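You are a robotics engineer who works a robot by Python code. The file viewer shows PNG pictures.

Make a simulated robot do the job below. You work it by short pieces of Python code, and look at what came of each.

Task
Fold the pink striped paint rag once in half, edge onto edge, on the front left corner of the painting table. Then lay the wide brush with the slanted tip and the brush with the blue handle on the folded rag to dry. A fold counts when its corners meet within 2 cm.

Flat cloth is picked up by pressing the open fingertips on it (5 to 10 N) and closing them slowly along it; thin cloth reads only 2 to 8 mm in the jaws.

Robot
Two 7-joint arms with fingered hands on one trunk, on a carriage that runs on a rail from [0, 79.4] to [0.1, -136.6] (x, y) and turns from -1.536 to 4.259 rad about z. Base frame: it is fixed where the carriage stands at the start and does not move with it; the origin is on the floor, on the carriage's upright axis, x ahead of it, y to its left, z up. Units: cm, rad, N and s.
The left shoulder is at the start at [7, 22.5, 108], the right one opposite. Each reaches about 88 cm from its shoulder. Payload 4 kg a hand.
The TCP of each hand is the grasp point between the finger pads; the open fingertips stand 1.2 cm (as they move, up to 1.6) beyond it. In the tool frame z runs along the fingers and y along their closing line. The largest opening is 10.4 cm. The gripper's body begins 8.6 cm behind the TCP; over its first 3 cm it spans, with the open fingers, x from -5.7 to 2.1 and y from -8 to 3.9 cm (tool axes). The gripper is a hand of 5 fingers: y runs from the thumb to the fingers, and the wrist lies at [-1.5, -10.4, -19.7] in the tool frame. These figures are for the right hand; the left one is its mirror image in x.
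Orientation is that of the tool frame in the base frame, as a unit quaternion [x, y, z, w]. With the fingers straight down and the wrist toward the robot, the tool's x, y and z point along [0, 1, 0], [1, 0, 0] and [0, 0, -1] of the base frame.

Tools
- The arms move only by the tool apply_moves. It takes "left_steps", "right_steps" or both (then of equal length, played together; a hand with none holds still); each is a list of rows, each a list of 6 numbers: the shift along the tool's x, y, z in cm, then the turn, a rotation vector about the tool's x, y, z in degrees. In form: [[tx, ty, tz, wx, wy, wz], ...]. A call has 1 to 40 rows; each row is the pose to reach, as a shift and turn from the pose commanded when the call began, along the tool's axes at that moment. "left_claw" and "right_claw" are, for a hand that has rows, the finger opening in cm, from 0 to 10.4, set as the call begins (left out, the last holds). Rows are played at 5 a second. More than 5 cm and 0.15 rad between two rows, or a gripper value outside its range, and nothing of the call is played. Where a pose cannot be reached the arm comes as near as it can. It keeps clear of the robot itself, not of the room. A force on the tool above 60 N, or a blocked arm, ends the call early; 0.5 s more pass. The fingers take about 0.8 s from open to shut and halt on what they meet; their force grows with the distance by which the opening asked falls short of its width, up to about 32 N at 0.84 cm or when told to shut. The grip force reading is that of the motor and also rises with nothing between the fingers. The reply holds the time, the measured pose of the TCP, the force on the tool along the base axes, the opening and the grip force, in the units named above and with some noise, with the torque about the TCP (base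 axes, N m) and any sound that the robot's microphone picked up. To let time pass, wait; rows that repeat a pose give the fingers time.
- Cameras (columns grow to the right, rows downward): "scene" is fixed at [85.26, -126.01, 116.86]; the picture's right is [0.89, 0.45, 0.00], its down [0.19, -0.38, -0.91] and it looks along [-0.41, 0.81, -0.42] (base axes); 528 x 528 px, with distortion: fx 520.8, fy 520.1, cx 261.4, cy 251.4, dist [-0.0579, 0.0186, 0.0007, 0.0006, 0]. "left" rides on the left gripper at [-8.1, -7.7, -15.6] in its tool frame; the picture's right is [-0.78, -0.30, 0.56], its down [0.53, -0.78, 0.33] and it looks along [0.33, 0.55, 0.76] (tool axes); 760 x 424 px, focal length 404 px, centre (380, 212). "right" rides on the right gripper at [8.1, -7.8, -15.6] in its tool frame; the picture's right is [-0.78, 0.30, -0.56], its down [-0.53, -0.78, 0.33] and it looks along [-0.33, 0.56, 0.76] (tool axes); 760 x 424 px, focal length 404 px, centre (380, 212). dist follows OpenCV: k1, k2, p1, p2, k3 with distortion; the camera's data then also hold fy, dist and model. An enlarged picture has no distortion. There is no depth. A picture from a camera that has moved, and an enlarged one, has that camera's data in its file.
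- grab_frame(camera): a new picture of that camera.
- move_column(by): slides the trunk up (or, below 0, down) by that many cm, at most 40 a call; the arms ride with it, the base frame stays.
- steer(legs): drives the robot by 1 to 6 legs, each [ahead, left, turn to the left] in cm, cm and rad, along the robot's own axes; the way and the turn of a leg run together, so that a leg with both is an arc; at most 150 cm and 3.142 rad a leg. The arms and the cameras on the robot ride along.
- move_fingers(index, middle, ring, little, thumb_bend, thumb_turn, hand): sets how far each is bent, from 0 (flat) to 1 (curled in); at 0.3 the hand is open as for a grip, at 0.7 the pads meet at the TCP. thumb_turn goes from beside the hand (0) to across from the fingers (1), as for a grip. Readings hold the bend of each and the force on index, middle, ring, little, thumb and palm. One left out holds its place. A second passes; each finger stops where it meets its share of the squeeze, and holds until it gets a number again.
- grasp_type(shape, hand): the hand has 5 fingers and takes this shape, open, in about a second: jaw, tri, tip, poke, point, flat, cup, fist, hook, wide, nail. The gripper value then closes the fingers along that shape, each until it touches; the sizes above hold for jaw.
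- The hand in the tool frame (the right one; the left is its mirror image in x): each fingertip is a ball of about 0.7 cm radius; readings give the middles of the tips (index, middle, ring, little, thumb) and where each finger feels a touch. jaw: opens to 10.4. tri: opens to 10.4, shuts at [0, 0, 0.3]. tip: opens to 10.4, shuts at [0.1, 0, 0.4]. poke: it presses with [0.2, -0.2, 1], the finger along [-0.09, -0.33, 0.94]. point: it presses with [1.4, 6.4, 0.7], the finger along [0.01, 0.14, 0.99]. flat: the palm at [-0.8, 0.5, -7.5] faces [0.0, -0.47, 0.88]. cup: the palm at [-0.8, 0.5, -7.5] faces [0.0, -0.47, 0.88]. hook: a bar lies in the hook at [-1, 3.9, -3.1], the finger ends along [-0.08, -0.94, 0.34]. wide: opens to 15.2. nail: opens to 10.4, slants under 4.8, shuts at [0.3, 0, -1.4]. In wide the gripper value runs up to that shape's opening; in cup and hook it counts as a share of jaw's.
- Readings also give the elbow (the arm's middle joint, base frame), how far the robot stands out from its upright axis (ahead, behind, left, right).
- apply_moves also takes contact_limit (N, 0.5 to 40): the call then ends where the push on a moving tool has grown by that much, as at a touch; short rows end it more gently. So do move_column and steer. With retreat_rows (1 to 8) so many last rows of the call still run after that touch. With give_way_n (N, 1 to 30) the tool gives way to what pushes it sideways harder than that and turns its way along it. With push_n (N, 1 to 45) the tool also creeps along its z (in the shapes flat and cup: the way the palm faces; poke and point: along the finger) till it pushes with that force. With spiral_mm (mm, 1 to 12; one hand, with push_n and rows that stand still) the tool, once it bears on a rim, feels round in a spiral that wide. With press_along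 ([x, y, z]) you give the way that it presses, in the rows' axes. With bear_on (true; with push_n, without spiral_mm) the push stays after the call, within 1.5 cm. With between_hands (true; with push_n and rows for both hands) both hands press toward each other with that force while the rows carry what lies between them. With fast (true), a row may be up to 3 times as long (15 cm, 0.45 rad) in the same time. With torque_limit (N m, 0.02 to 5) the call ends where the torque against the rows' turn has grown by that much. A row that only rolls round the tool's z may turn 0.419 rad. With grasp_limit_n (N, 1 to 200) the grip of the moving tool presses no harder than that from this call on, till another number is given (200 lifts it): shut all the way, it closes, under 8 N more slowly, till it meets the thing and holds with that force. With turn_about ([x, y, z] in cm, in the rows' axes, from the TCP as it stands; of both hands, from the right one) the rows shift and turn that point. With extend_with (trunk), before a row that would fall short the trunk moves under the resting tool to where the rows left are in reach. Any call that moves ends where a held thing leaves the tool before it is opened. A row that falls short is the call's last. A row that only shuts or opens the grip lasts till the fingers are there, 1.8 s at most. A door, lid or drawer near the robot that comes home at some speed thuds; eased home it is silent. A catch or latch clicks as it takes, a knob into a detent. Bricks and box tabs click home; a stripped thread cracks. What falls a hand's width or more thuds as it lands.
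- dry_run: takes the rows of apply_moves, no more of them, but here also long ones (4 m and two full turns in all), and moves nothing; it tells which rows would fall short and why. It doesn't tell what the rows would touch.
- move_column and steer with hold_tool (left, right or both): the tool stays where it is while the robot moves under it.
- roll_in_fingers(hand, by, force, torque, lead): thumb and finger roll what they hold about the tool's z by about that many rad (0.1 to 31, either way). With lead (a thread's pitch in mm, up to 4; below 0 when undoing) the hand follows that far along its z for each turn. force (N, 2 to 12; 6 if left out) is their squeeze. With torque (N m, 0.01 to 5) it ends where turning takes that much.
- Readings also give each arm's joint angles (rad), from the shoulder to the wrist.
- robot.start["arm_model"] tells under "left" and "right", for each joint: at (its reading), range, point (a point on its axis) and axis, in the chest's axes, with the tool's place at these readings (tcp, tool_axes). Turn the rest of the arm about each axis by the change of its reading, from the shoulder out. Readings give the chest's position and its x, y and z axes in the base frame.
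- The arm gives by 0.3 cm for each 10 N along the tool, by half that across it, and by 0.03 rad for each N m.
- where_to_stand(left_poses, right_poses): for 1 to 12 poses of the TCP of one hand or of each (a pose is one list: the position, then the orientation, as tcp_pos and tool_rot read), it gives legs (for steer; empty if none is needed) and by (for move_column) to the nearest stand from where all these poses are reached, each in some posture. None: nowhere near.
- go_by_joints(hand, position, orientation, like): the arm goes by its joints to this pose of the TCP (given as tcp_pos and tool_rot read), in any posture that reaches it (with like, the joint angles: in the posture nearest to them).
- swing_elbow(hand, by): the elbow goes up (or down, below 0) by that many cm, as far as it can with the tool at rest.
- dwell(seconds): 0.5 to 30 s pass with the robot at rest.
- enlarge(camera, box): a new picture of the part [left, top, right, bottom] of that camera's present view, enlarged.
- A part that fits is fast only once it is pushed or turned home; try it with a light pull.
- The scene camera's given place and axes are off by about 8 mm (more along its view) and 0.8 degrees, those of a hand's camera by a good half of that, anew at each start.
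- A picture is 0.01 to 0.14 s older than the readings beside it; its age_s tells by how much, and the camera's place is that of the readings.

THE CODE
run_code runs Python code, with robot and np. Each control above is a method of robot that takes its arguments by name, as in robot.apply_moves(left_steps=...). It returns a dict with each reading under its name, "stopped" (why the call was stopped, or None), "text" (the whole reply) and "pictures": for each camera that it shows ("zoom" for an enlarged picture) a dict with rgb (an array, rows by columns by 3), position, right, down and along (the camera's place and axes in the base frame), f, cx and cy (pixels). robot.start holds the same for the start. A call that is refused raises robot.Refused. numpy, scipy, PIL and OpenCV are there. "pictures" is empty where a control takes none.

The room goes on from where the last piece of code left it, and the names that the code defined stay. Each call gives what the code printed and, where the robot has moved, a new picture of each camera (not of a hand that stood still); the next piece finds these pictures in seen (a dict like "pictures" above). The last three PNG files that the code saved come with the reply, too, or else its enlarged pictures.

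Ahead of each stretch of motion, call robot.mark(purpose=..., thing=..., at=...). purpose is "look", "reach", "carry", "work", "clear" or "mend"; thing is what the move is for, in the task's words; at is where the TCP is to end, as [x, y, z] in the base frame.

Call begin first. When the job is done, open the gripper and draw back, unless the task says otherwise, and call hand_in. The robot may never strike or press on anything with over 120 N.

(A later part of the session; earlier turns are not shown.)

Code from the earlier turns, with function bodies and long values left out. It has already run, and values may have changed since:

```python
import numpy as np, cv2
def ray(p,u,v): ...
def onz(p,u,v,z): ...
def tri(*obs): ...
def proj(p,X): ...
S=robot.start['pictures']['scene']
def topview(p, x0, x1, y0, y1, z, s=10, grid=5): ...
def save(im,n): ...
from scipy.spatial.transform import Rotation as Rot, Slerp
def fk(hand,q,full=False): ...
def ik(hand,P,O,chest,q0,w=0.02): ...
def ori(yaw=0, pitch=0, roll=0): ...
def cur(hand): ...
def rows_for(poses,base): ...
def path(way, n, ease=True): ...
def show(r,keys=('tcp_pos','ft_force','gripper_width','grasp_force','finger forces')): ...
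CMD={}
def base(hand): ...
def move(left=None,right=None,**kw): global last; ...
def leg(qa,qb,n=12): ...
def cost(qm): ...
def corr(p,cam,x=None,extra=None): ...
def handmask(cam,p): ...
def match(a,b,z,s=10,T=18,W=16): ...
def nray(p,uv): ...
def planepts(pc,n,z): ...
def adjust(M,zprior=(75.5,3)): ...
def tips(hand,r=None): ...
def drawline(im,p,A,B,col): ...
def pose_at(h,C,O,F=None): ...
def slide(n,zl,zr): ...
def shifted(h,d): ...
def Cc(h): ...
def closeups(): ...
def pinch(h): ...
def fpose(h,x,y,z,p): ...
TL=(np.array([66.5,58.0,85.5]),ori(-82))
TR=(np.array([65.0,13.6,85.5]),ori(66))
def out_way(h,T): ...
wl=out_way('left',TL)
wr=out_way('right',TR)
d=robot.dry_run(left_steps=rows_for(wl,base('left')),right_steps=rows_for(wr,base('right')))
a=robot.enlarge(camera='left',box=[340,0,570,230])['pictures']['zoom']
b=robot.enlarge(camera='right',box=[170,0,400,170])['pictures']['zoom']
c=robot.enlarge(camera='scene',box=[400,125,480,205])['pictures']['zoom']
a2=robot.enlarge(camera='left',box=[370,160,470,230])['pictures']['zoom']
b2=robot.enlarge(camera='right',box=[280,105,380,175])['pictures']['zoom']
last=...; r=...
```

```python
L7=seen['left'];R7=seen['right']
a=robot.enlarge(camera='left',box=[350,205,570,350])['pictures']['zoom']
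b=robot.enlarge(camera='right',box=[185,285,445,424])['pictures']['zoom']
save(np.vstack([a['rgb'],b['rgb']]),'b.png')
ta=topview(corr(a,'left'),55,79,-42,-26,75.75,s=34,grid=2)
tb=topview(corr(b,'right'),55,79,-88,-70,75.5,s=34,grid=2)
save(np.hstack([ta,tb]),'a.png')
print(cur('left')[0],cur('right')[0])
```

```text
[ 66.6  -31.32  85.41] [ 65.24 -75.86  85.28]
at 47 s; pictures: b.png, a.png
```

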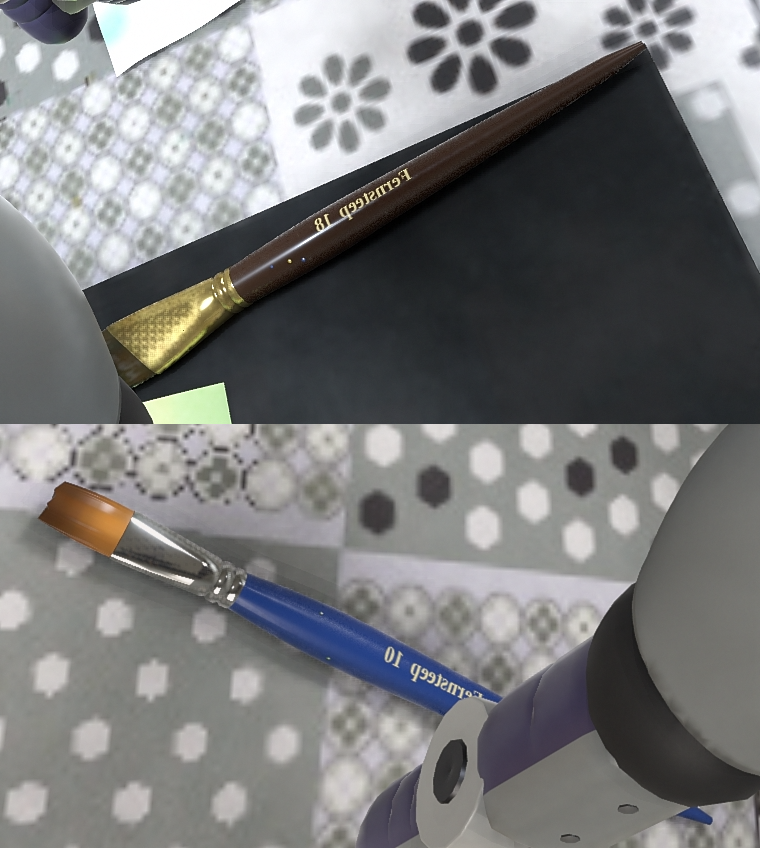

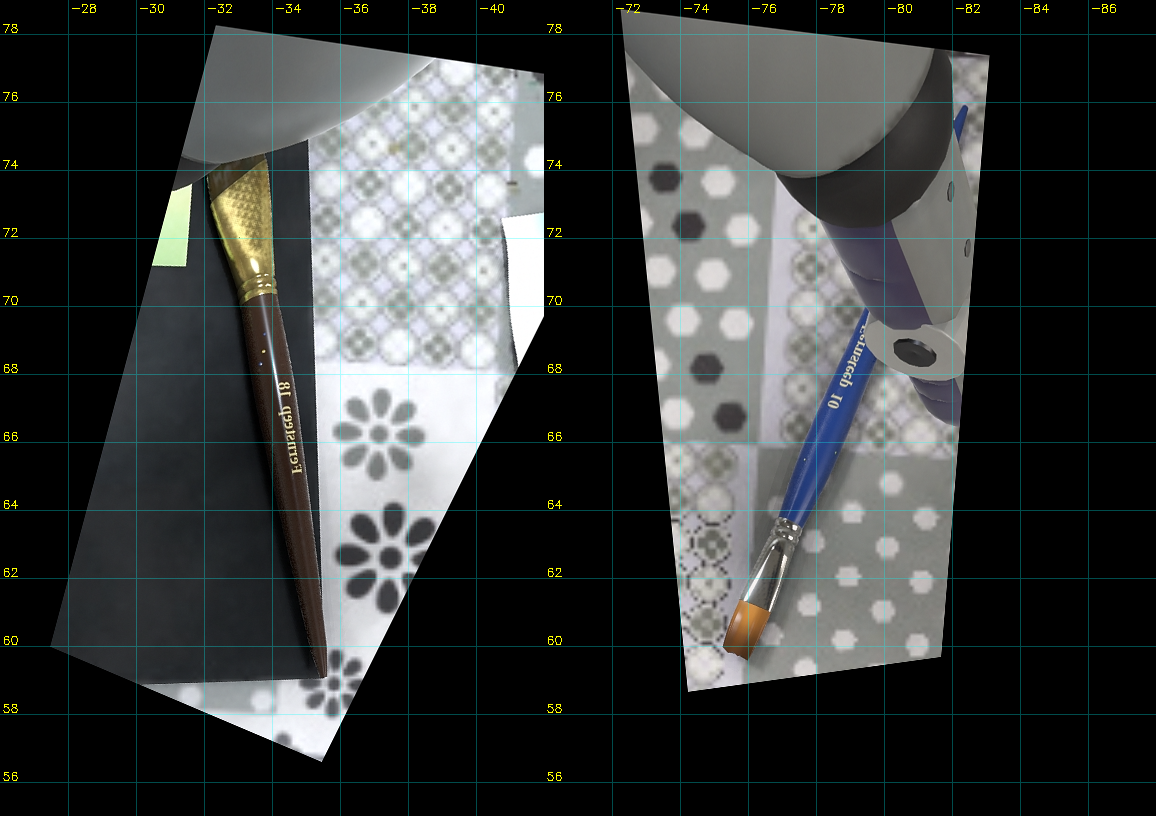

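```python
GL=np.array([67.8,-34.02,76.4]);OGL=ori(9.6-90,2)
GR=np.array([66.5,-78.45,76.2]);OGR=ori(-22.5+90,2)
wl=path([cur('left'),(GL+[0,0,1.6],OGL)],7);wr=path([cur('right'),(GR+[0,0,1.6],OGR)],7)
robot.mark(purpose='reach',thing='wide brush with the slanted tip and brush with the blue handle',at=list(map(float,GL)))
r=move(wl,wr,left_claw=2.8,right_claw=2.8);show(r)
print(tips('left'),tips('right'),r['left_fingertips'],r['right_fingertips'])
a=robot.enlarge(camera='left',box=[290,220,520,380])['pictures']['zoom']
b=robot.enlarge(camera='right',box=[240,220,470,380])['pictures']['zoom']
ims=[]
for h,p,G,z,hd in (('left',a,GL,75.8,9.6),('right',b,GR,75.52,-22.5)):
    im=p['rgb'].copy();pc=corr(p,h)
    for s in np.arange(-8,8.1,1):
        q=proj(pc,[G[0]+s*np.cos(np.radians(hd)),G[1]+s*np.sin(np.radians(hd)),z]);cv2.circle(im,tuple(np.round(q).astype(int)),4 if s==0 else 2,(0,255,0),-1)
    for T in tips(h)[[0,1,4]]:
        cv2.circle(im,tuple(np.round(proj(pc,T)).astype(int)),int(0.7*p['f']/((T-pc['position'])@pc['along'])),(255,0,0),1)
    ims.append(im)
save(np.hstack(ims),'a.png')
```

```text
t 48.6 stopped None
left {'tcp_pos': [67.79, -33.96, 78.21], 'ft_force': [-0.1, 0.5, -0.4], 'gripper_width': 2.82, 'grasp_force': 0.1, 'finger forces': [0.0, 0.0, 0.0, 0.0, 0.0, 0.0]}
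right {'tcp_pos': [66.57, -78.48, 77.83], 'ft_force': [-0.2, -0.5, 0.7], 'gripper_width': 2.81, 'grasp_force': 0.0, 'finger forces': [0.1, 0.0, 0.0, 0.1, 0.0, 0.1]}
[[ 67.2  -36.16  77.82]
 [ 69.01 -35.83  77.85]
 [ 70.09 -32.69  83.77]
 [ 71.2  -32.33  84.39]
 [ 67.38 -31.81  77.84]] [[ 66.62 -76.23  77.5 ]
 [ 68.21 -76.81  77.45]
 [ 68.57 -80.21  83.26]
 [ 69.54 -80.85  83.98]
 [ 65.74 -80.39  77.48]] [[-0.95, 2.05, 0.46], [0.88, 2.04, 0.43], [2.5, -0.67, -5.58], [3.66, -0.82, -6.2], [-0.04, -2.2, 0.29]] [[0.82, 2.08, 0.4], [-0.87, 2.16, 0.45], [-2.49, -0.65, -5.46], [-3.63, -0.84, -6.2], [0.02, -2.09, 0.28]]
at 49 s; pictures: scene, right, left, a.png
```

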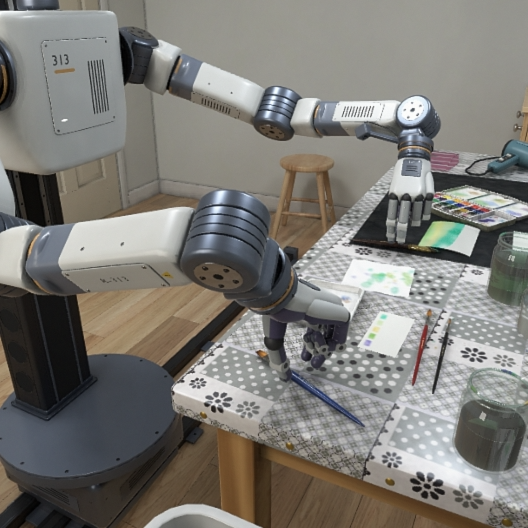

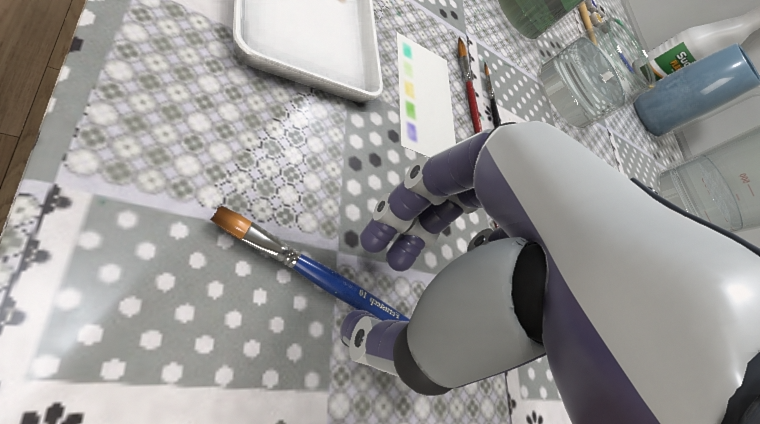

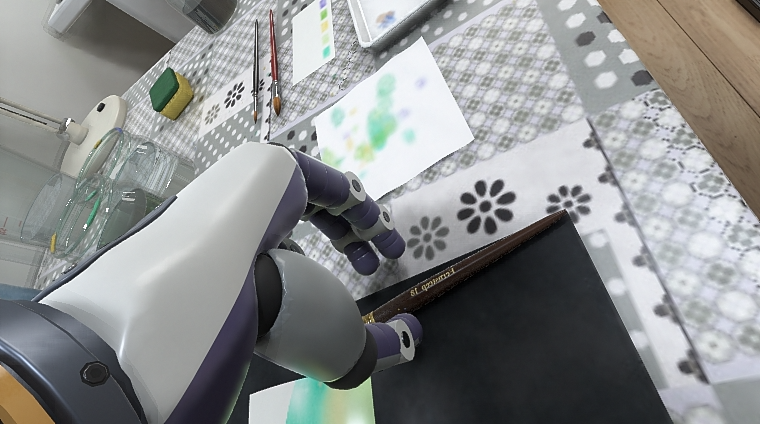

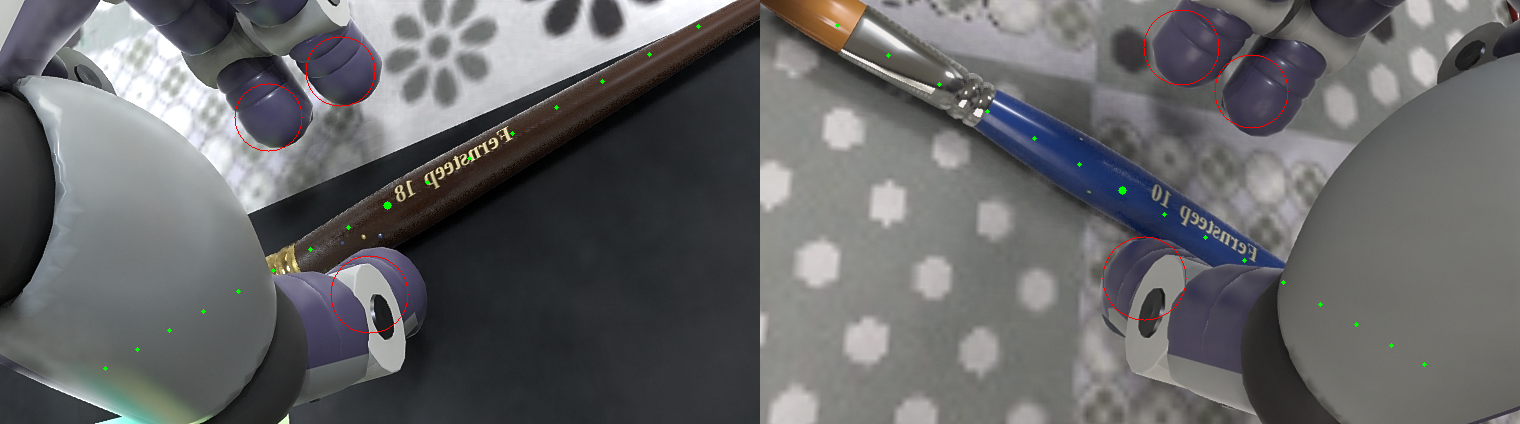

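```python
CMD['left']=(cur('left')[0]-[0,0,0.1],OGL)
GL2=np.array([67.8,-33.93,76.3]);GR2=np.array([66.5,-78.45,76.08])
wl=path([base('left'),(GL2,OGL)],4);wr=path([base('right'),(GR2,OGR)],4)
r=move(wl,wr,contact_limit=4);show(r);print(tips('left')[[0,1,4]],tips('right')[[0,1,4]])
```

```text
t 49.7 stopped None
left {'tcp_pos': [67.73, -33.97, 76.4], 'ft_force': [1.1, -0.6, 2.1], 'gripper_width': 2.87, 'grasp_force': 0.0, 'finger forces': [0.0, 0.0, 0.0, 0.1, 2.6, 0.1]}
right {'tcp_pos': [66.62, -78.47, 76.26], 'ft_force': [-0.9, -0.7, 2.1], 'gripper_width': 2.98, 'grasp_force': 0.0, 'finger forces': [0.0, 0.0, 0.0, 0.0, 2.0, 0.0]}
[[ 67.15 -36.17  76.01]
 [ 68.95 -35.84  76.05]
 [ 67.32 -31.82  76.03]] [[ 66.65 -76.22  75.93]
 [ 68.25 -76.78  75.88]
 [ 65.82 -80.39  75.91]]
at 50 s; pictures: scene, right, left
```

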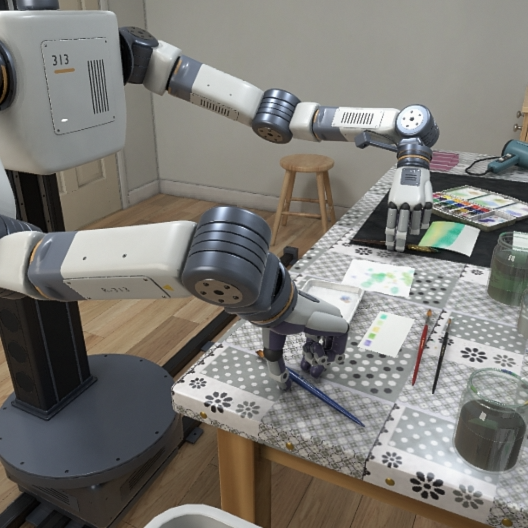

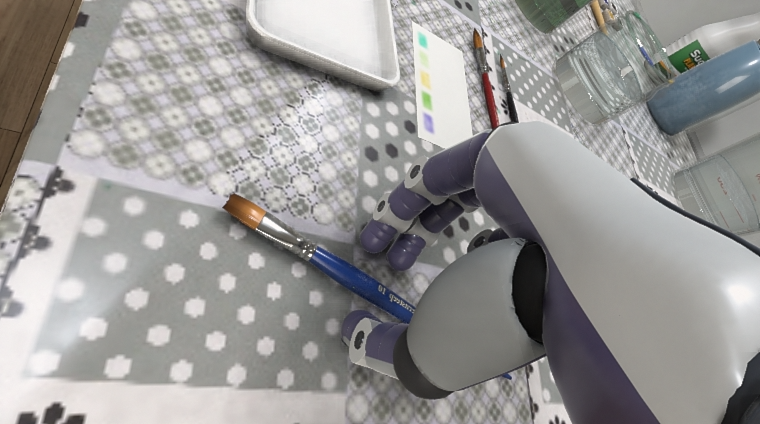

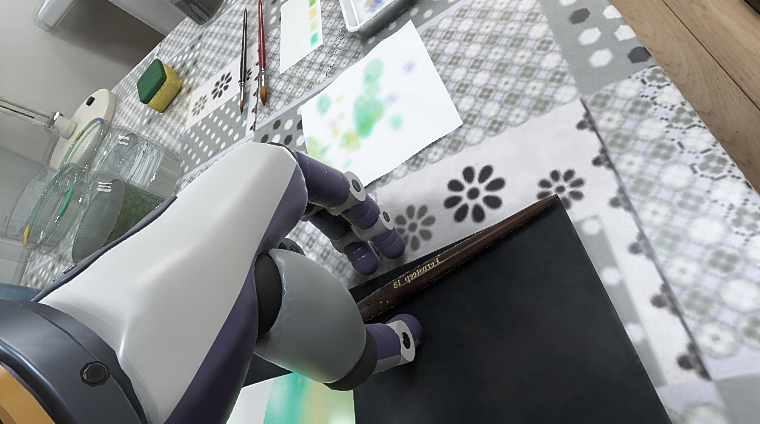

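```python
r=move([base('left')],[base('right')],left_claw=0,right_claw=0,grasp_limit_n=7);show(r)
print(r['left_fingertips'],r['right_fingertips'])
closeups()
```

```text
t 51.9 stopped None
left {'tcp_pos': [67.68, -33.95, 76.42], 'ft_force': [0.2, 0.1, 2.5], 'gripper_width': 0.24, 'grasp_force': 6.8, 'finger forces': [3.8, 3.4, 0.0, 0.0, 9.6, 0.0]}
right {'tcp_pos': [66.58, -78.45, 76.29], 'ft_force': [0.0, -0.6, 4.2], 'gripper_width': 0.34, 'grasp_force': 7.1, 'finger forces': [2.9, 4.2, 0.0, 0.0, 7.9, 0.1]}
[[-0.78, 0.71, 0.4], [0.87, 0.8, 0.37], [2.43, -0.73, -6.33], [3.62, -0.75, -6.8], [0.01, -1.2, 0.28]] [[0.88, 0.79, 0.42], [-0.88, 0.49, 0.42], [-2.51, -0.68, -5.93], [-3.61, -0.81, -6.59], [0.01, -1.22, 0.27]]
at 52 s; pictures: scene, right, left, a.png
```

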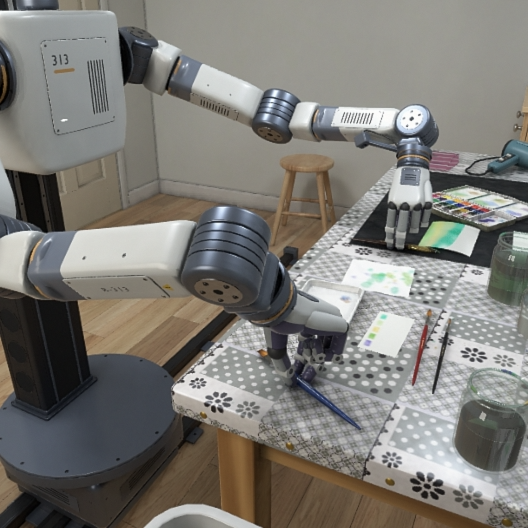

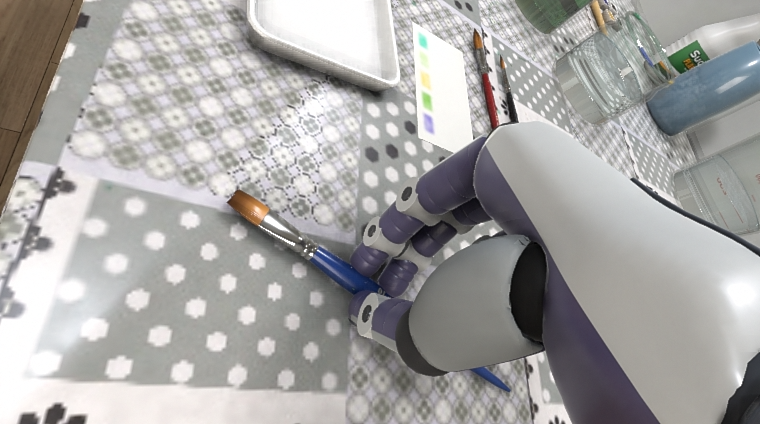

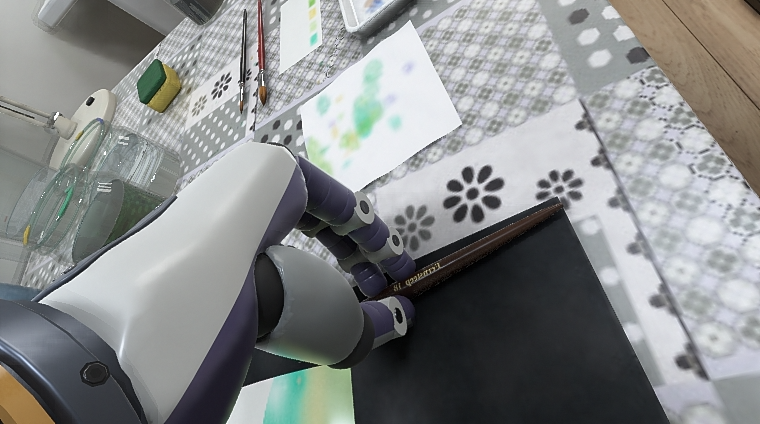

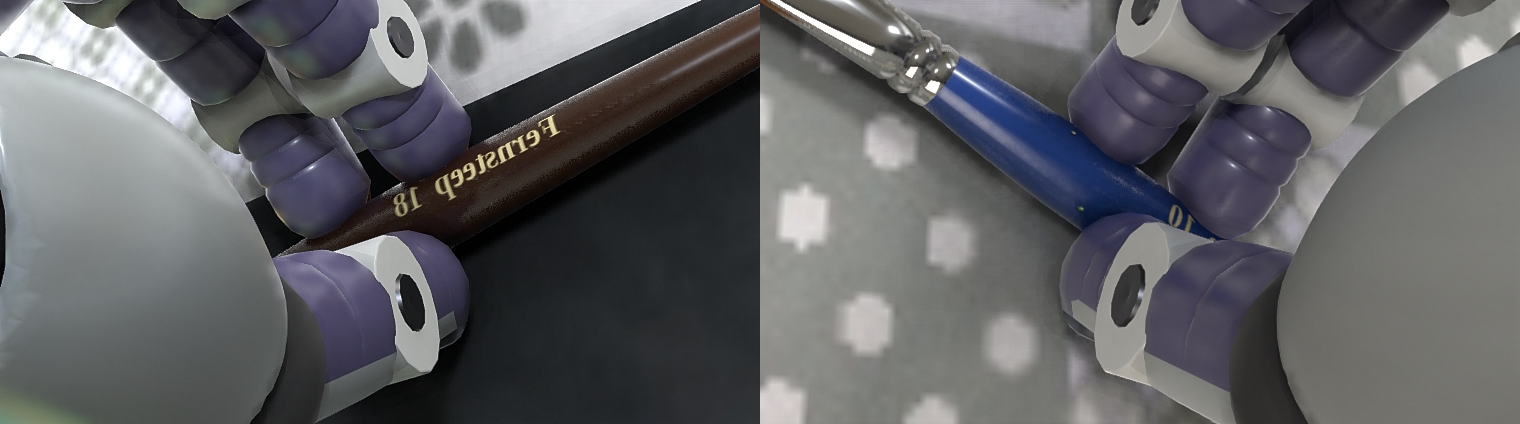

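```python
robot.mark(purpose='carry',thing='wide brush with the slanted tip and brush with the blue handle',at=list(map(float,GL2+[0,0,1.8])))
ds=[[0,0,0.5],[0,0,1.1],[0,0,1.8]]
r=move([shifted('left',d) for d in ds],[shifted('right',d) for d in ds]);show(r)
print(r['left_fingertips'],r['right_fingertips']);print(r['text'][:200])
closeups()
c=robot.enlarge(camera='scene',box=[245,325,375,455])['pictures']['zoom']
d=robot.enlarge(camera='scene',box=[345,200,445,300])['pictures']['zoom']
save(np.hstack([c['rgb'],d['rgb']]),'b.png')
```

```text
t 53.0 stopped None
left {'tcp_pos': [67.69, -33.95, 78.02], 'ft_force': [-0.1, 0.1, -0.3], 'gripper_width': 0.24, 'grasp_force': 7.3, 'finger forces': [3.6, 3.3, 0.0, 0.0, 7.0, 0.0]}
right {'tcp_pos': [66.39, -78.36, 77.95], 'ft_force': [0.4, -0.5, -0.5], 'gripper_width': 0.32, 'grasp_force': 7.1, 'finger forces': [3.0, 3.3, 0.1, 0.1, 6.6, 0.0]}
[[-0.78, 0.71, 0.4], [0.87, 0.8, 0.37], [2.46, -0.39, -6.6], [3.66, -0.44, -7.03], [0.01, -1.2, 0.28]] [[0.88, 0.79, 0.42], [-0.88, 0.49, 0.42], [-2.56, -0.4, -6.51], [-3.66, -0.62, -7.05], [0.01, -1.22, 0.27]]
t: 53.0
left_tcp_pos: [67.69, -33.95, 78.02]
left_tool_rot: [0.996, 0.085, 0.004, 0.017]
left_ft_force: [-0.1, 0.1, -0.3]
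left_moment: [0.01, 0.02, -0.03]
left_gripper_width: 0.24
left_grasp_force: 7.
at 53 s; pictures: scene, right, left, a.png, b.png
```

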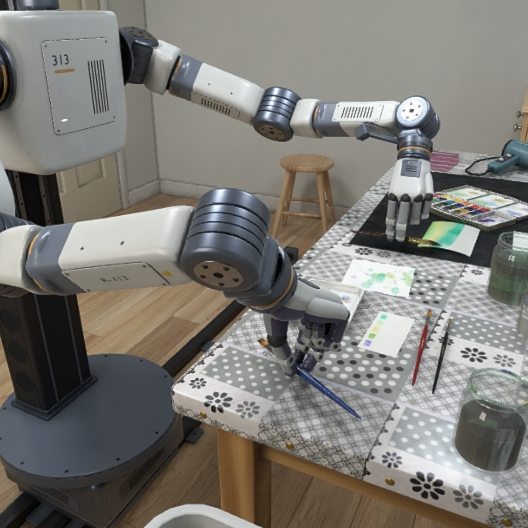

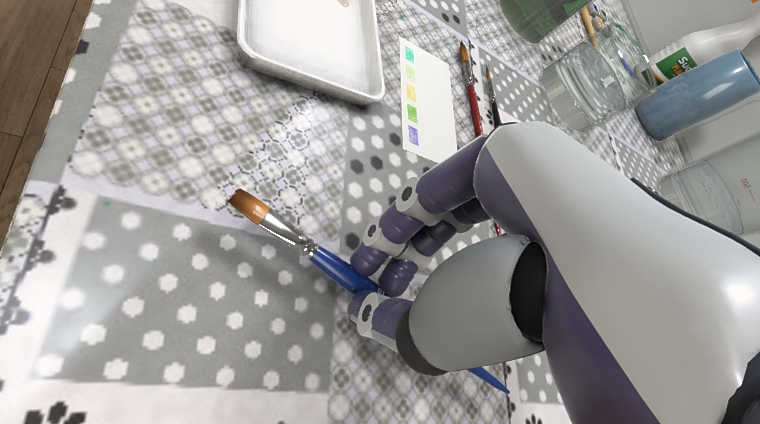

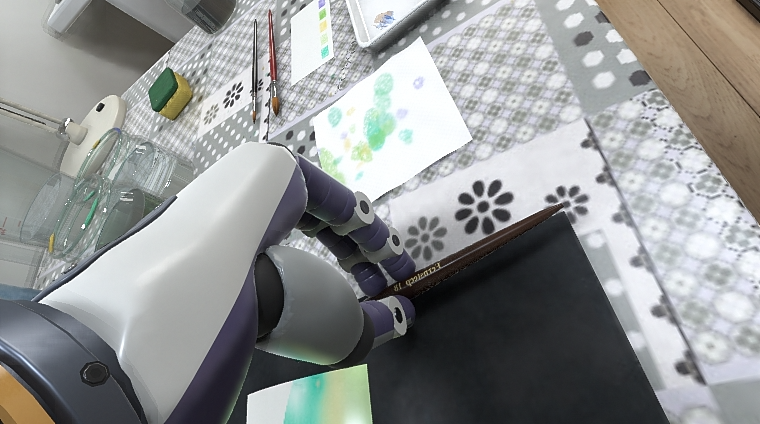

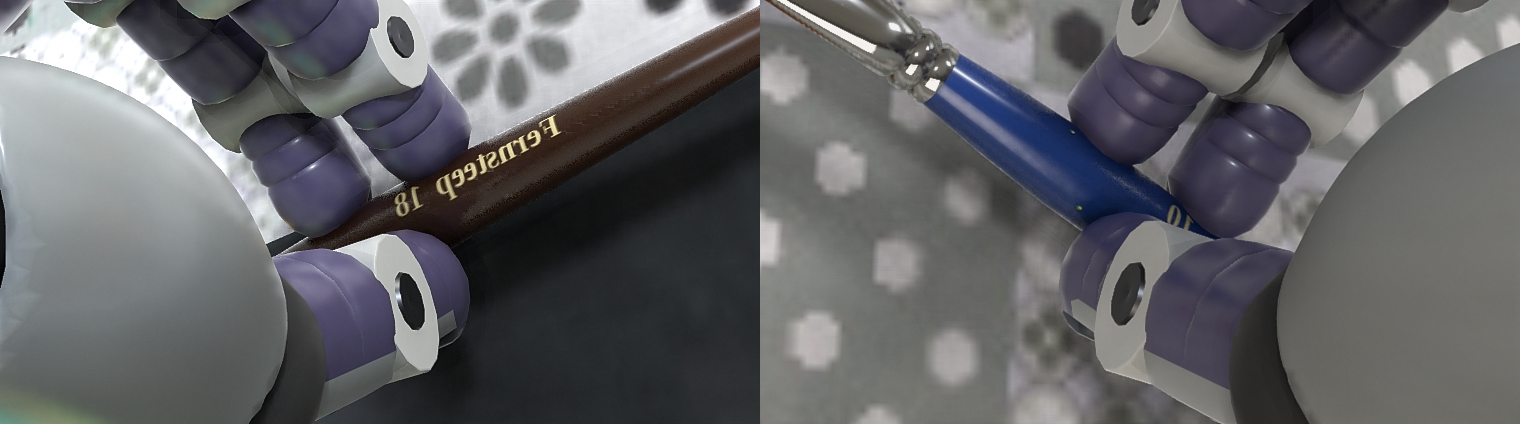

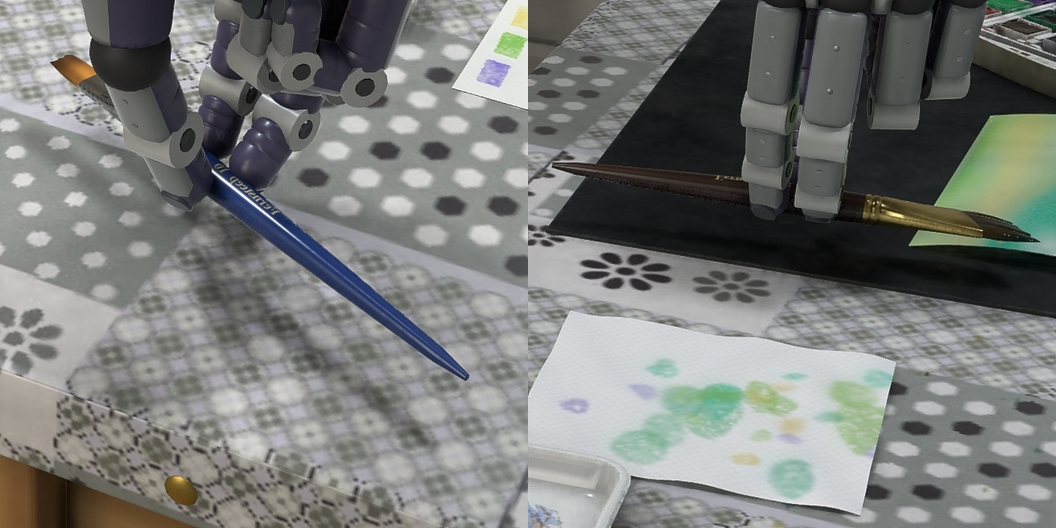

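```python
L8=seen['left'];R8=seen['right']
def intool(h,p,u,v,zt):
    P,O=cur(h);o,d=ray(corr(p,h),u,v);o=O.inv().apply(o-P);d=O.inv().apply(d)
    return o+d*(zt-o[2])/d[2]
print('brown',intool('left',L8,561,204,0.6),intool('left',L8,420,281,0.6))
print('blue',intool('right',R8,231,196,0.6),intool('right',R8,310,249,0.6),intool('right',R8,509,392,0.6))
yr=last['robot x, y, heading'][1]
TL=(np.array([61.9,yr+4.5,82.5]),ori(0,2));TR=(np.array([65.0,yr-23.5,82.5]),ori(0,2))
def lift_way(h,T):
    P,O=base(h);Om=Slerp([0,1],Rot.concatenate([O,T[1]]))(0.12)
    return path([(P,O),(P+(T[0]-P)*[0.1,0.1,0.55],Om),T],16)
wl=lift_way('left',TL);wr=lift_way('right',TR)
d=robot.dry_run(left_steps=rows_for(wl,base('left')),right_steps=rows_for(wr,base('right')));print(d['text'])
if d['text'].startswith('every row'):
    robot.mark(purpose='carry',thing='wide brush with the slanted tip and brush with the blue handle',at=[61.9,37.5,82.5])
    r=move(wl,wr);show(r)
    if not r['stopped'] and min(r['left_grasp_force'],r['right_grasp_force'])>4 and min(r['left_gripper_width'],r['right_gripper_width'])>0.15:
        r=robot.steer(legs=[[0,33.3-yr,0]]);last={**last,**r};CMD.clear();show(r);print(r['robot x, y, heading'])
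```

```text
brown [-8.85 -0.31  0.6 ] [-1.61 -0.08  0.6 ]
blue [ 7.17 -0.02  0.6 ] [ 3.24 -0.21  0.6 ] [-9.9 -1.3  0.6]
every row is in reach
left fingertips at the last pose, as now bent (base frame): [[62.5, -50.2, 82.0], [62.6, -48.4, 82.1], [61.2, -46.8, 89.0], [61.1, -45.6, 89.4], [60.6, -49.3, 82.1]]
right fingertips at the last pose, as now bent (base frame): [[65.8, -76.3, 82.2], [65.6, -78.0, 82.2], [64.4, -79.6, 89.1], [64.2, -80.8, 89.6], [63.8, -77.1, 82.2]]
t 56.9 stopped None
left {'tcp_pos': [61.88, -49.26, 82.4], 'ft_force': [-0.9, -0.9, 0.2], 'gripper_width': 0.23, 'grasp_force': 7.1, 'finger forces': [3.5, 3.0, 0.0, 0.1, 6.7, 0.0]}
right {'tcp_pos': [64.96, -77.23, 82.62], 'ft_force': [-0.3, -1.0, -0.5], 'gripper_width': 0.31, 'grasp_force': 6.7, 'finger forces': [2.7, 3.3, 0.0, 0.1, 6.0, 0.0]}
t 61.7 stopped None
left {'tcp_pos': [61.8, 37.87, 82.39], 'ft_force': [-0.8, 0.5, -0.6], 'gripper_width': 0.23, 'grasp_force': 6.9, 'finger forces': [3.5, 3.0, 0.0, 0.0, 6.8, 0.1]}
right {'tcp_pos': [65.1, 10.15, 82.45], 'ft_force': [-0.8, -0.1, 0.6], 'gripper_width': 0.33, 'grasp_force': 6.8, 'finger forces': [3.0, 3.1, 0.0, 0.1, 6.3, 0.1]}
[-0.26, 33.43, 0.018]
at 62 s; pictures: scene, right, left
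```

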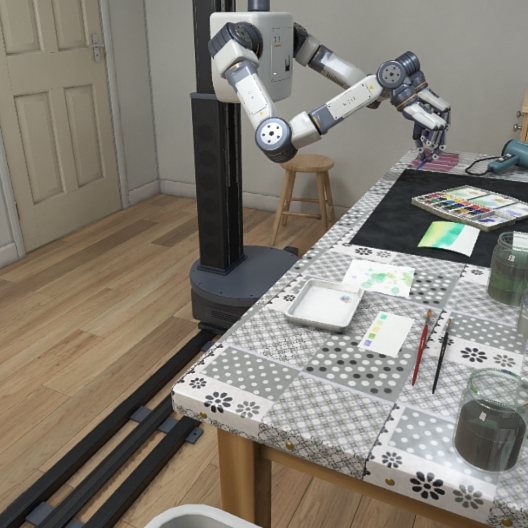

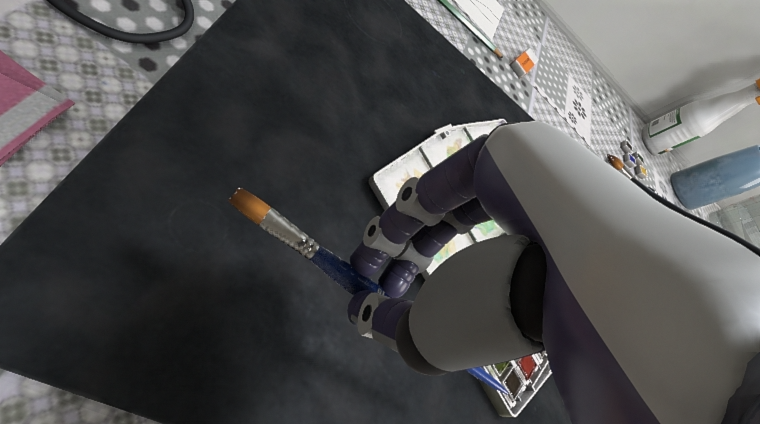

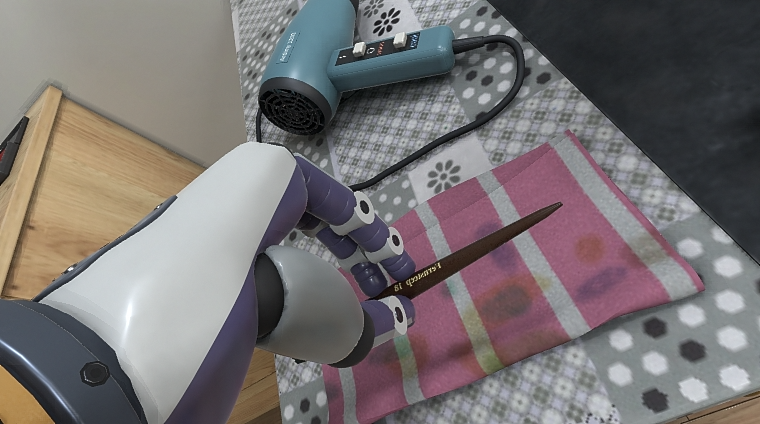

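```python
L9=seen['left'];L9c=corr(L9,'left')
print([onz(L9c,u,v,75.3) for u,v in ((570,128),(705,290))])
OPL=ori(2,2);PLp=np.array([61.9,37.5,76.55])
robot.mark(purpose='carry',thing='wide brush with the slanted tip',at=list(map(float,PLp)))
r=move(left=path([base('left'),(PLp+[0,0,1.4],OPL)],5))
r=move(left=path([base('left'),(PLp+[0,0,-0.1],OPL)],5),contact_limit=2.0);show(r);print(tips('left')[[0,1,4]])
c=robot.enlarge(camera='scene',box=[400,125,480,205])['pictures']['zoom']
a=robot.enlarge(camera='left',box=[310,170,630,350])['pictures']['zoom']
```

```text
[array([68.43, 25.88, 75.3 ]), array([57.11, 25.91, 75.3 ])]
t 65.0 stopped stopped in row 5 (left hand): the force on the tool changed by as much as was asked; the commanded pose now lies on the row's line, as far along as the tool got
left {'tcp_pos': [61.8, 37.65, 76.53], 'ft_force': [-0.8, -0.3, 1.8], 'gripper_width': 0.1, 'grasp_force': 7.2, 'finger forces': [3.6, 3.5, 0.0, 0.0, 6.0, 0.0]}
right {'tcp_pos': [64.84, 10.08, 82.45], 'ft_force': [1.2, -0.1, -0.9], 'gripper_width': 0.33, 'grasp_force': 7.1, 'finger forces': [3.0, 3.2, 0.0, 0.0, 6.3, 0.0]}
[[62.54 36.89 76.15]
 [62.5  38.53 76.13]
 [60.63 37.63 76.14]]
at 65 s; pictures: scene, left, 123_zoom.png, 124_zoom.png
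```

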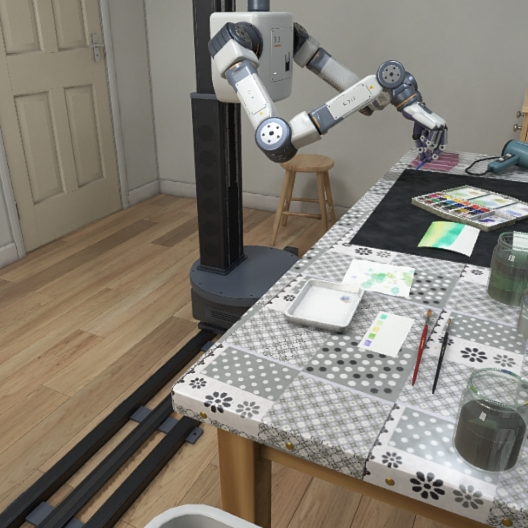

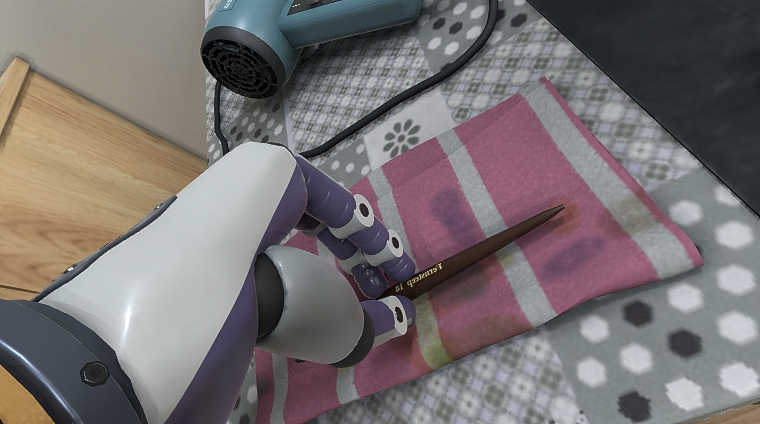

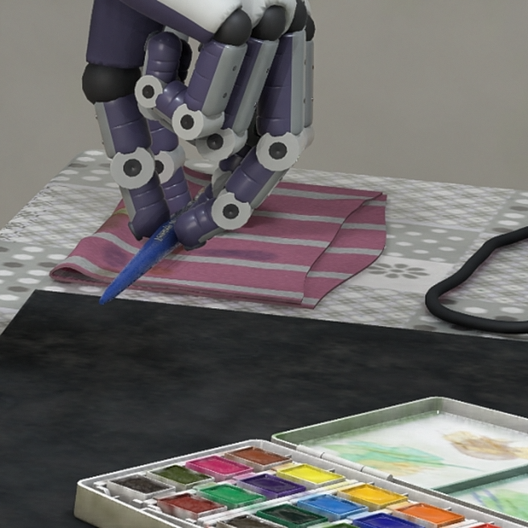

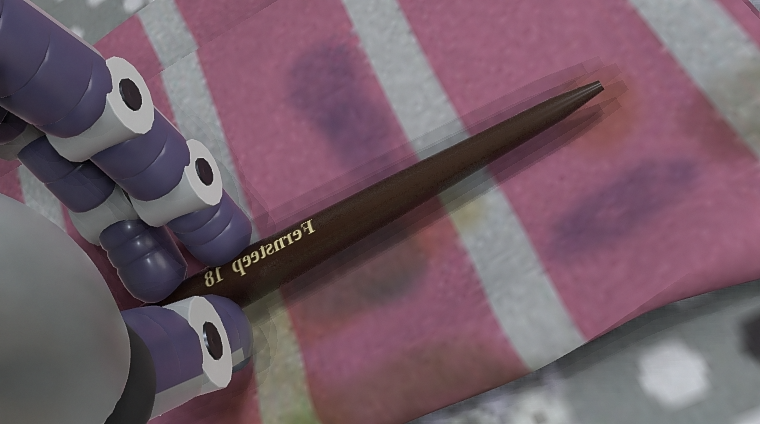

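```python
CMD['left']=(cur('left')[0],OPL)
robot.mark(purpose='clear',thing='wide brush with the slanted tip',at=[61.8,37.6,78.7])
ds=[[0,0,0.1],[0,0,0.15],[0,0,0.4],[0,0,1.1],[0,0,2.2]]
r=move(left=[shifted('left',d) for d in ds],left_claw=1.8);show(r)
OPR=ori(4,2);PRp=np.array([65.6,38.7,76.55])
PLo=np.array([57.0,65.0,86.0]);OLo=ori(-35,2)
P,O=base('left');wl=path([(P,O),(P+[-0.3,4,4.0],ori(-3,2)),(PLo,OLo)],14)
P,O=base('right');wr=path([(P,O),(np.array([65.4,32,81.0]),ori(3,2)),(PRp+[0,0,1.6],OPR)],14)
d=robot.dry_run(left_steps=rows_for(wl,base('left')),right_steps=rows_for(wr,base('right')));print(d['text'])
print([round(float(a[0][1]-b[0][1]),1) for a,b in zip(wl,wr)])
if d['text'].startswith('every row') and not r['stopped']:
    robot.mark(purpose='carry',thing='brush with the blue handle',at=list(map(float,PRp)))
    r=move(wl,wr);show(r)
```

```text
t 67.2 stopped None
left {'tcp_pos': [61.75, 37.57, 78.6], 'ft_force': [0.1, 0.8, 0.3], 'gripper_width': 1.8, 'grasp_force': 0.0, 'finger forces': [0.0, 0.0, 0.0, 0.0, 0.0, 0.0]}
right {'tcp_pos': [64.85, 10.08, 82.45], 'ft_force': [0.5, -0.7, -0.8], 'gripper_width': 0.3, 'grasp_force': 6.8, 'finger forces': [3.2, 3.1, 0.0, 0.0, 6.6, 0.0]}
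every row is in reach
left fingertips at the last pose, as now bent (base frame): [[57.9, 63.3, 85.7], [58.9, 64.7, 85.7], [57.8, 67.5, 91.7], [58.3, 68.5, 92.3], [55.7, 65.9, 85.7]]
right fingertips at the last pose, as now bent (base frame): [[66.3, 39.6, 77.9], [66.4, 37.8, 77.9], [65.2, 36.2, 84.9], [65.1, 35.0, 85.4], [64.5, 38.7, 78.0]]
[27.1, 26.5, 25.9, 25.5, 25.1, 24.7, 24.6, 24.5, 24.6, 24.8, 25.1, 25.5, 25.9, 26.3]
t 68.0 stopped stopped in row 3 (right hand): the held thing left the tool; the commanded pose is now the measured one
left {'tcp_pos': [61.92, 38.32, 79.74], 'ft_force': [-0.2, -0.5, 0.0], 'gripper_width': 1.79, 'grasp_force': 0.0, 'finger forces': [0.0, 0.0, 0.0, 0.1, 0.1, 0.1]}
right {'tcp_pos': [65.13, 10.99, 82.49], 'ft_force': [0.7, 0.0, -0.6], 'gripper_width': 0.0, 'grasp_force': 7.5, 'finger forces': [0.0, 0.1, 0.0, 0.0, 0.1, 0.0]}
at 68 s; pictures: scene, right, left
```

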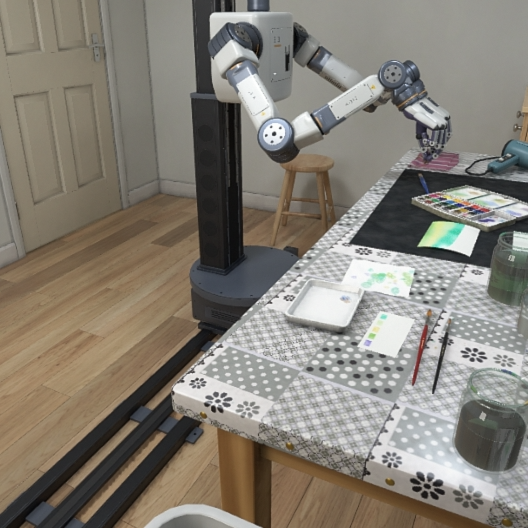

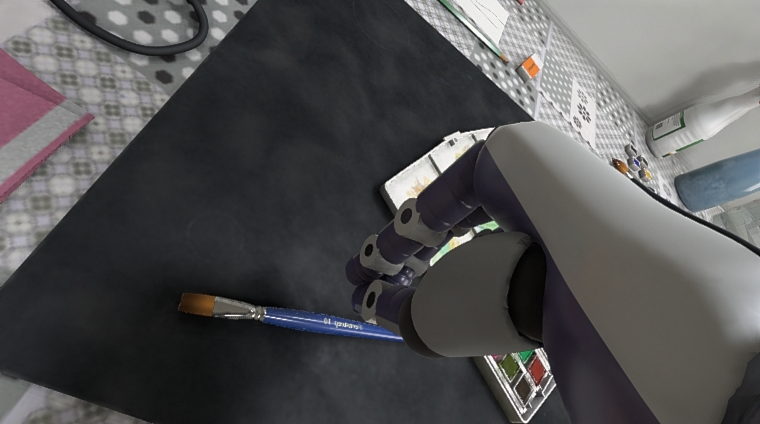

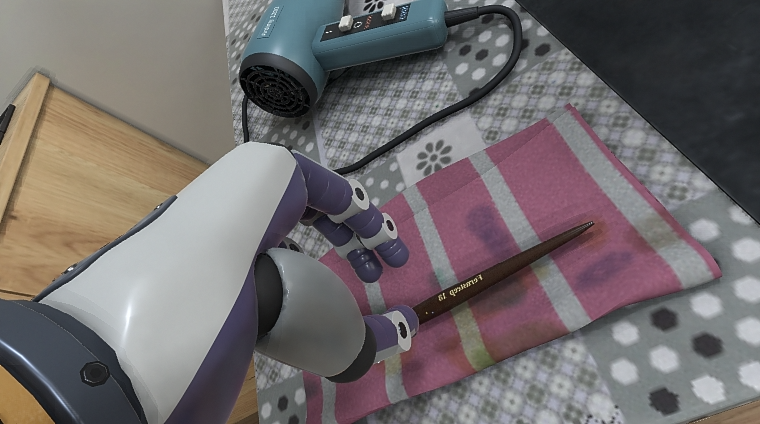

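```python
print(r['text'][-300:]);print([k for k in r if 'sound' in k])
R10=seen['right'];R10c=corr(R10,'right')
c=robot.enlarge(camera='scene',box=[395,150,495,250])['pictures']['zoom']
a=robot.enlarge(camera='right',box=[160,240,570,424])['pictures']['zoom']
save(np.hstack([topview(corr(a,'right'),52,80,-10,26,75.7,s=22,grid=2),topview(corr(c,'scene'),52,80,-10,26,75.7,s=22,grid=2)]),'a.png')
save(cv2.resize(c['rgb'],None,fx=1.8,fy=1.8,interpolation=cv2.INTER_CUBIC),'b.png');save(a['rgb'],'c.png')
```

```text
26, 33.46, 0.018]
stands out: [69.2, 22.8, 68.1, 192.2]
chest position: [-0.17, 33.3, 108.12]
chest axes: [[0.9999, 0.0119, -0.0003], [-0.0119, 0.9999, 0.0021], [0.0004, -0.0021, 1.0]]
heard: thud
stopped in row 3 (right hand): the held thing left the tool; the commanded pose is now the measured one
[]
at 70 s; pictures: a.png, b.png, c.png
```

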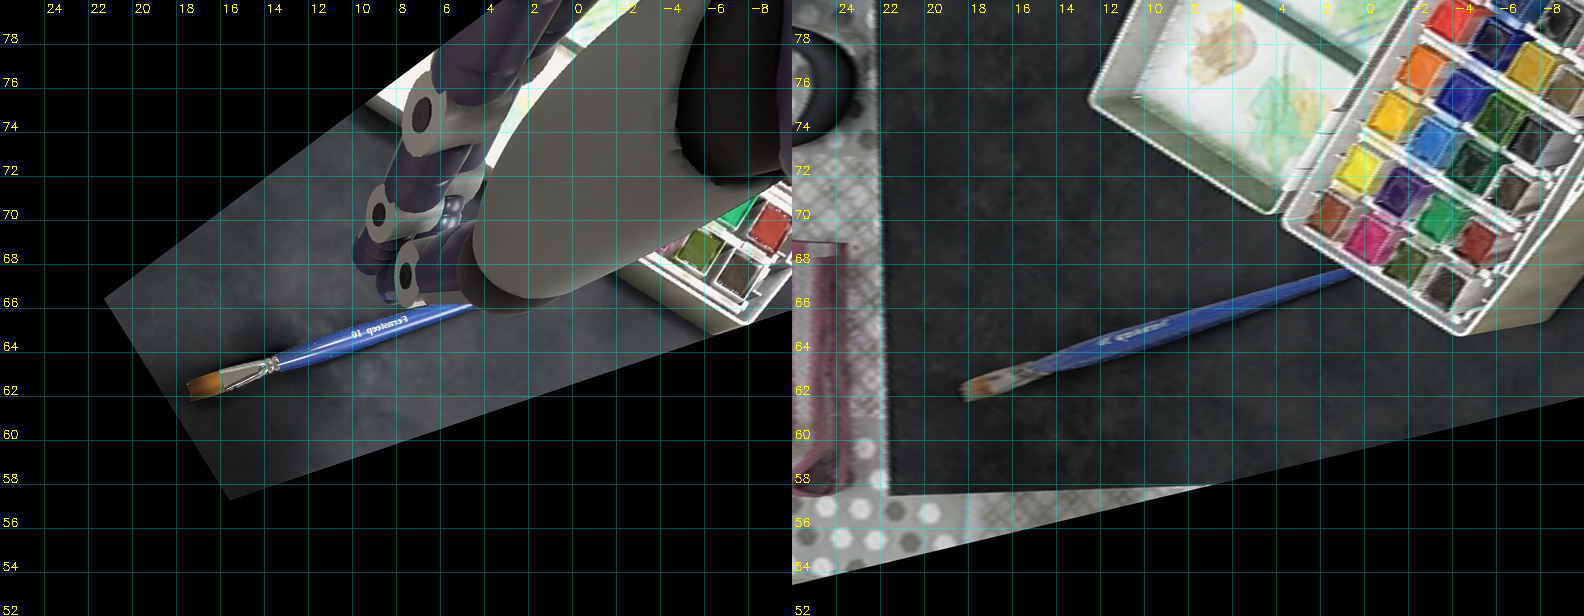

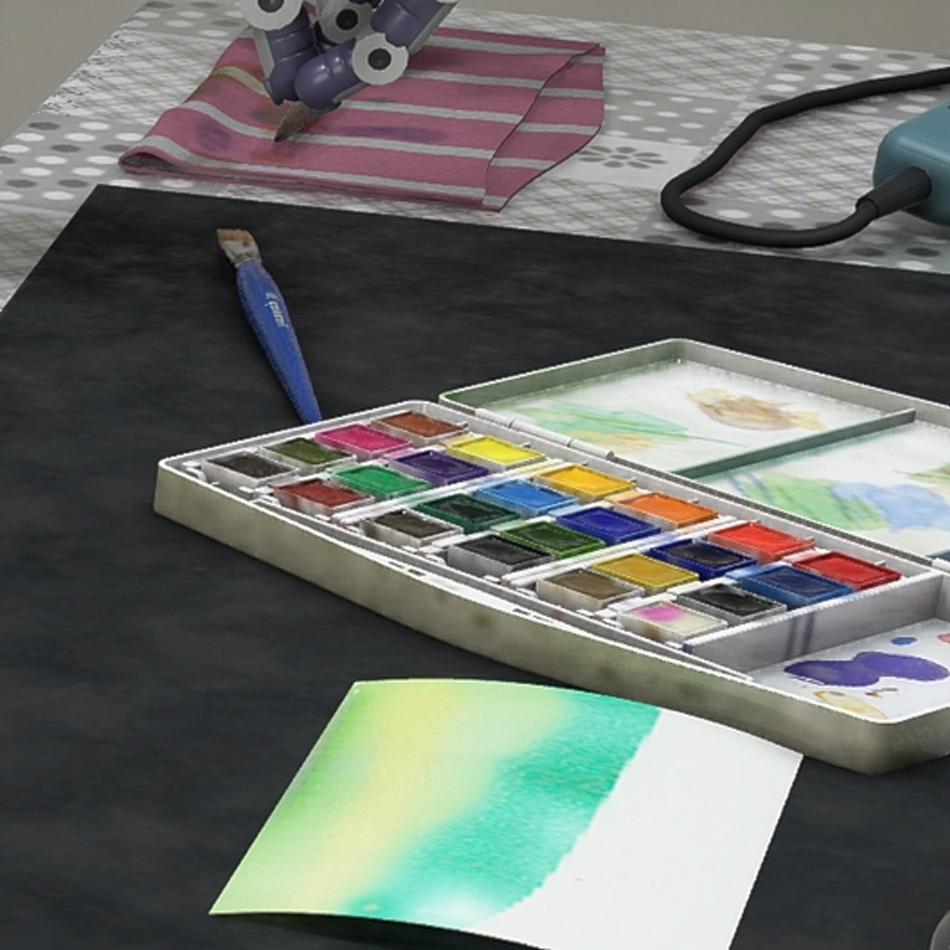

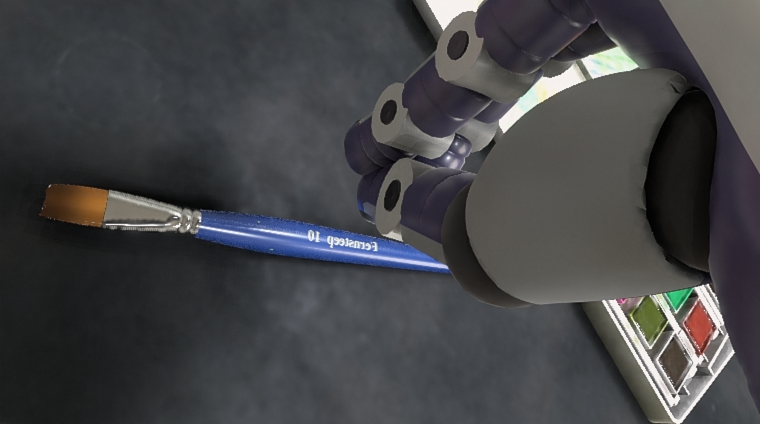

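```python
S10=seen['scene']
box=(slice(183,232),slice(408,526))
print('paint box shift',cv2.phaseCorrelate(cv2.cvtColor(S['rgb'],cv2.COLOR_RGB2GRAY)[192:232,408:526].astype(np.float32),cv2.cvtColor(S10['rgb'],cv2.COLOR_RGB2GRAY)[192:232,408:526].astype(np.float32)))
G=np.array([64.45,10.15,77.3]);OG=ori(16.9,0)
robot.mark(purpose='mend',thing='brush with the blue handle',at=list(map(float,G)))
r=robot.grasp_type(shape='nail',hand='right');last={**last,**r};print(r['right_fingertips'])
CMD.clear()
P,O=base('left');wl=path([(P,O),(P+[-0.3,4,3.0],ori(-3,2)),(PLo,OLo)],12)
wr=path([base('right'),(G,OG)],12)
r=move(wl,wr,right_claw=2.2);show(r);print(r['right_fingertips']);print(tips('right'))
a=robot.enlarge(camera='right',box=[200,170,500,370])['pictures']['zoom']
im=a['rgb'].copy();pc=corr(a,'right')
for s in np.arange(-8,8.1,1):
    q=proj(pc,[G[0]+s*np.cos(np.radians(106.9)),G[1]+s*np.sin(np.radians(106.9)),75.7]);cv2.circle(im,tuple(np.round(q).astype(int)),4 if s==0 else 2,(0,255,0),-1)
for T in tips('right')[[0,4]]:
    cv2.circle(im,tuple(np.round(proj(pc,T)).astype(int)),int(0.7*a['f']/((T-pc['position'])@pc['along'])),(255,0,0),1)
save(im,'a.png')
c=robot.enlarge(camera='scene',box=[395,140,465,210])['pictures']['zoom'];save(c['rgb'],'b.png')
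```

```text
paint box shift ((-0.03274184660047297, -0.017398936277988497), 0.9814084301392237)
[[0.1, 5.32, 0.36], [-0.94, -0.45, -4.48], [-2.48, -0.66, -5.74], [-3.55, -0.75, -6.35], [-0.01, -5.5, 0.31]]
t 73.9 stopped None
left {'tcp_pos': [57.01, 64.74, 86.2], 'ft_force': [0.1, 0.7, 0.8], 'gripper_width': 1.79, 'grasp_force': 0.1, 'finger forces': [0.0, 0.0, 0.1, 0.1, 0.1, 0.0]}
right {'tcp_pos': [64.42, 10.31, 77.16], 'ft_force': [0.7, 0.4, -0.2], 'gripper_width': 2.26, 'grasp_force': 0.2, 'finger forces': [0.0, 0.1, 0.0, 0.0, 0.1, 0.0]}
[[0.3, 1.87, -1.42], [-0.83, -0.35, -4.65], [-2.5, -0.76, -5.46], [-3.72, -0.79, -6.18], [0.21, -1.87, -1.53]]
[[66.13 11.14 78.57]
 [64.34  9.42 81.81]
 [64.43  7.7  82.62]
 [64.76  6.52 83.34]
 [62.57  9.97 78.7 ]]
at 74 s; pictures: scene, right, left, a.png, b.png
```

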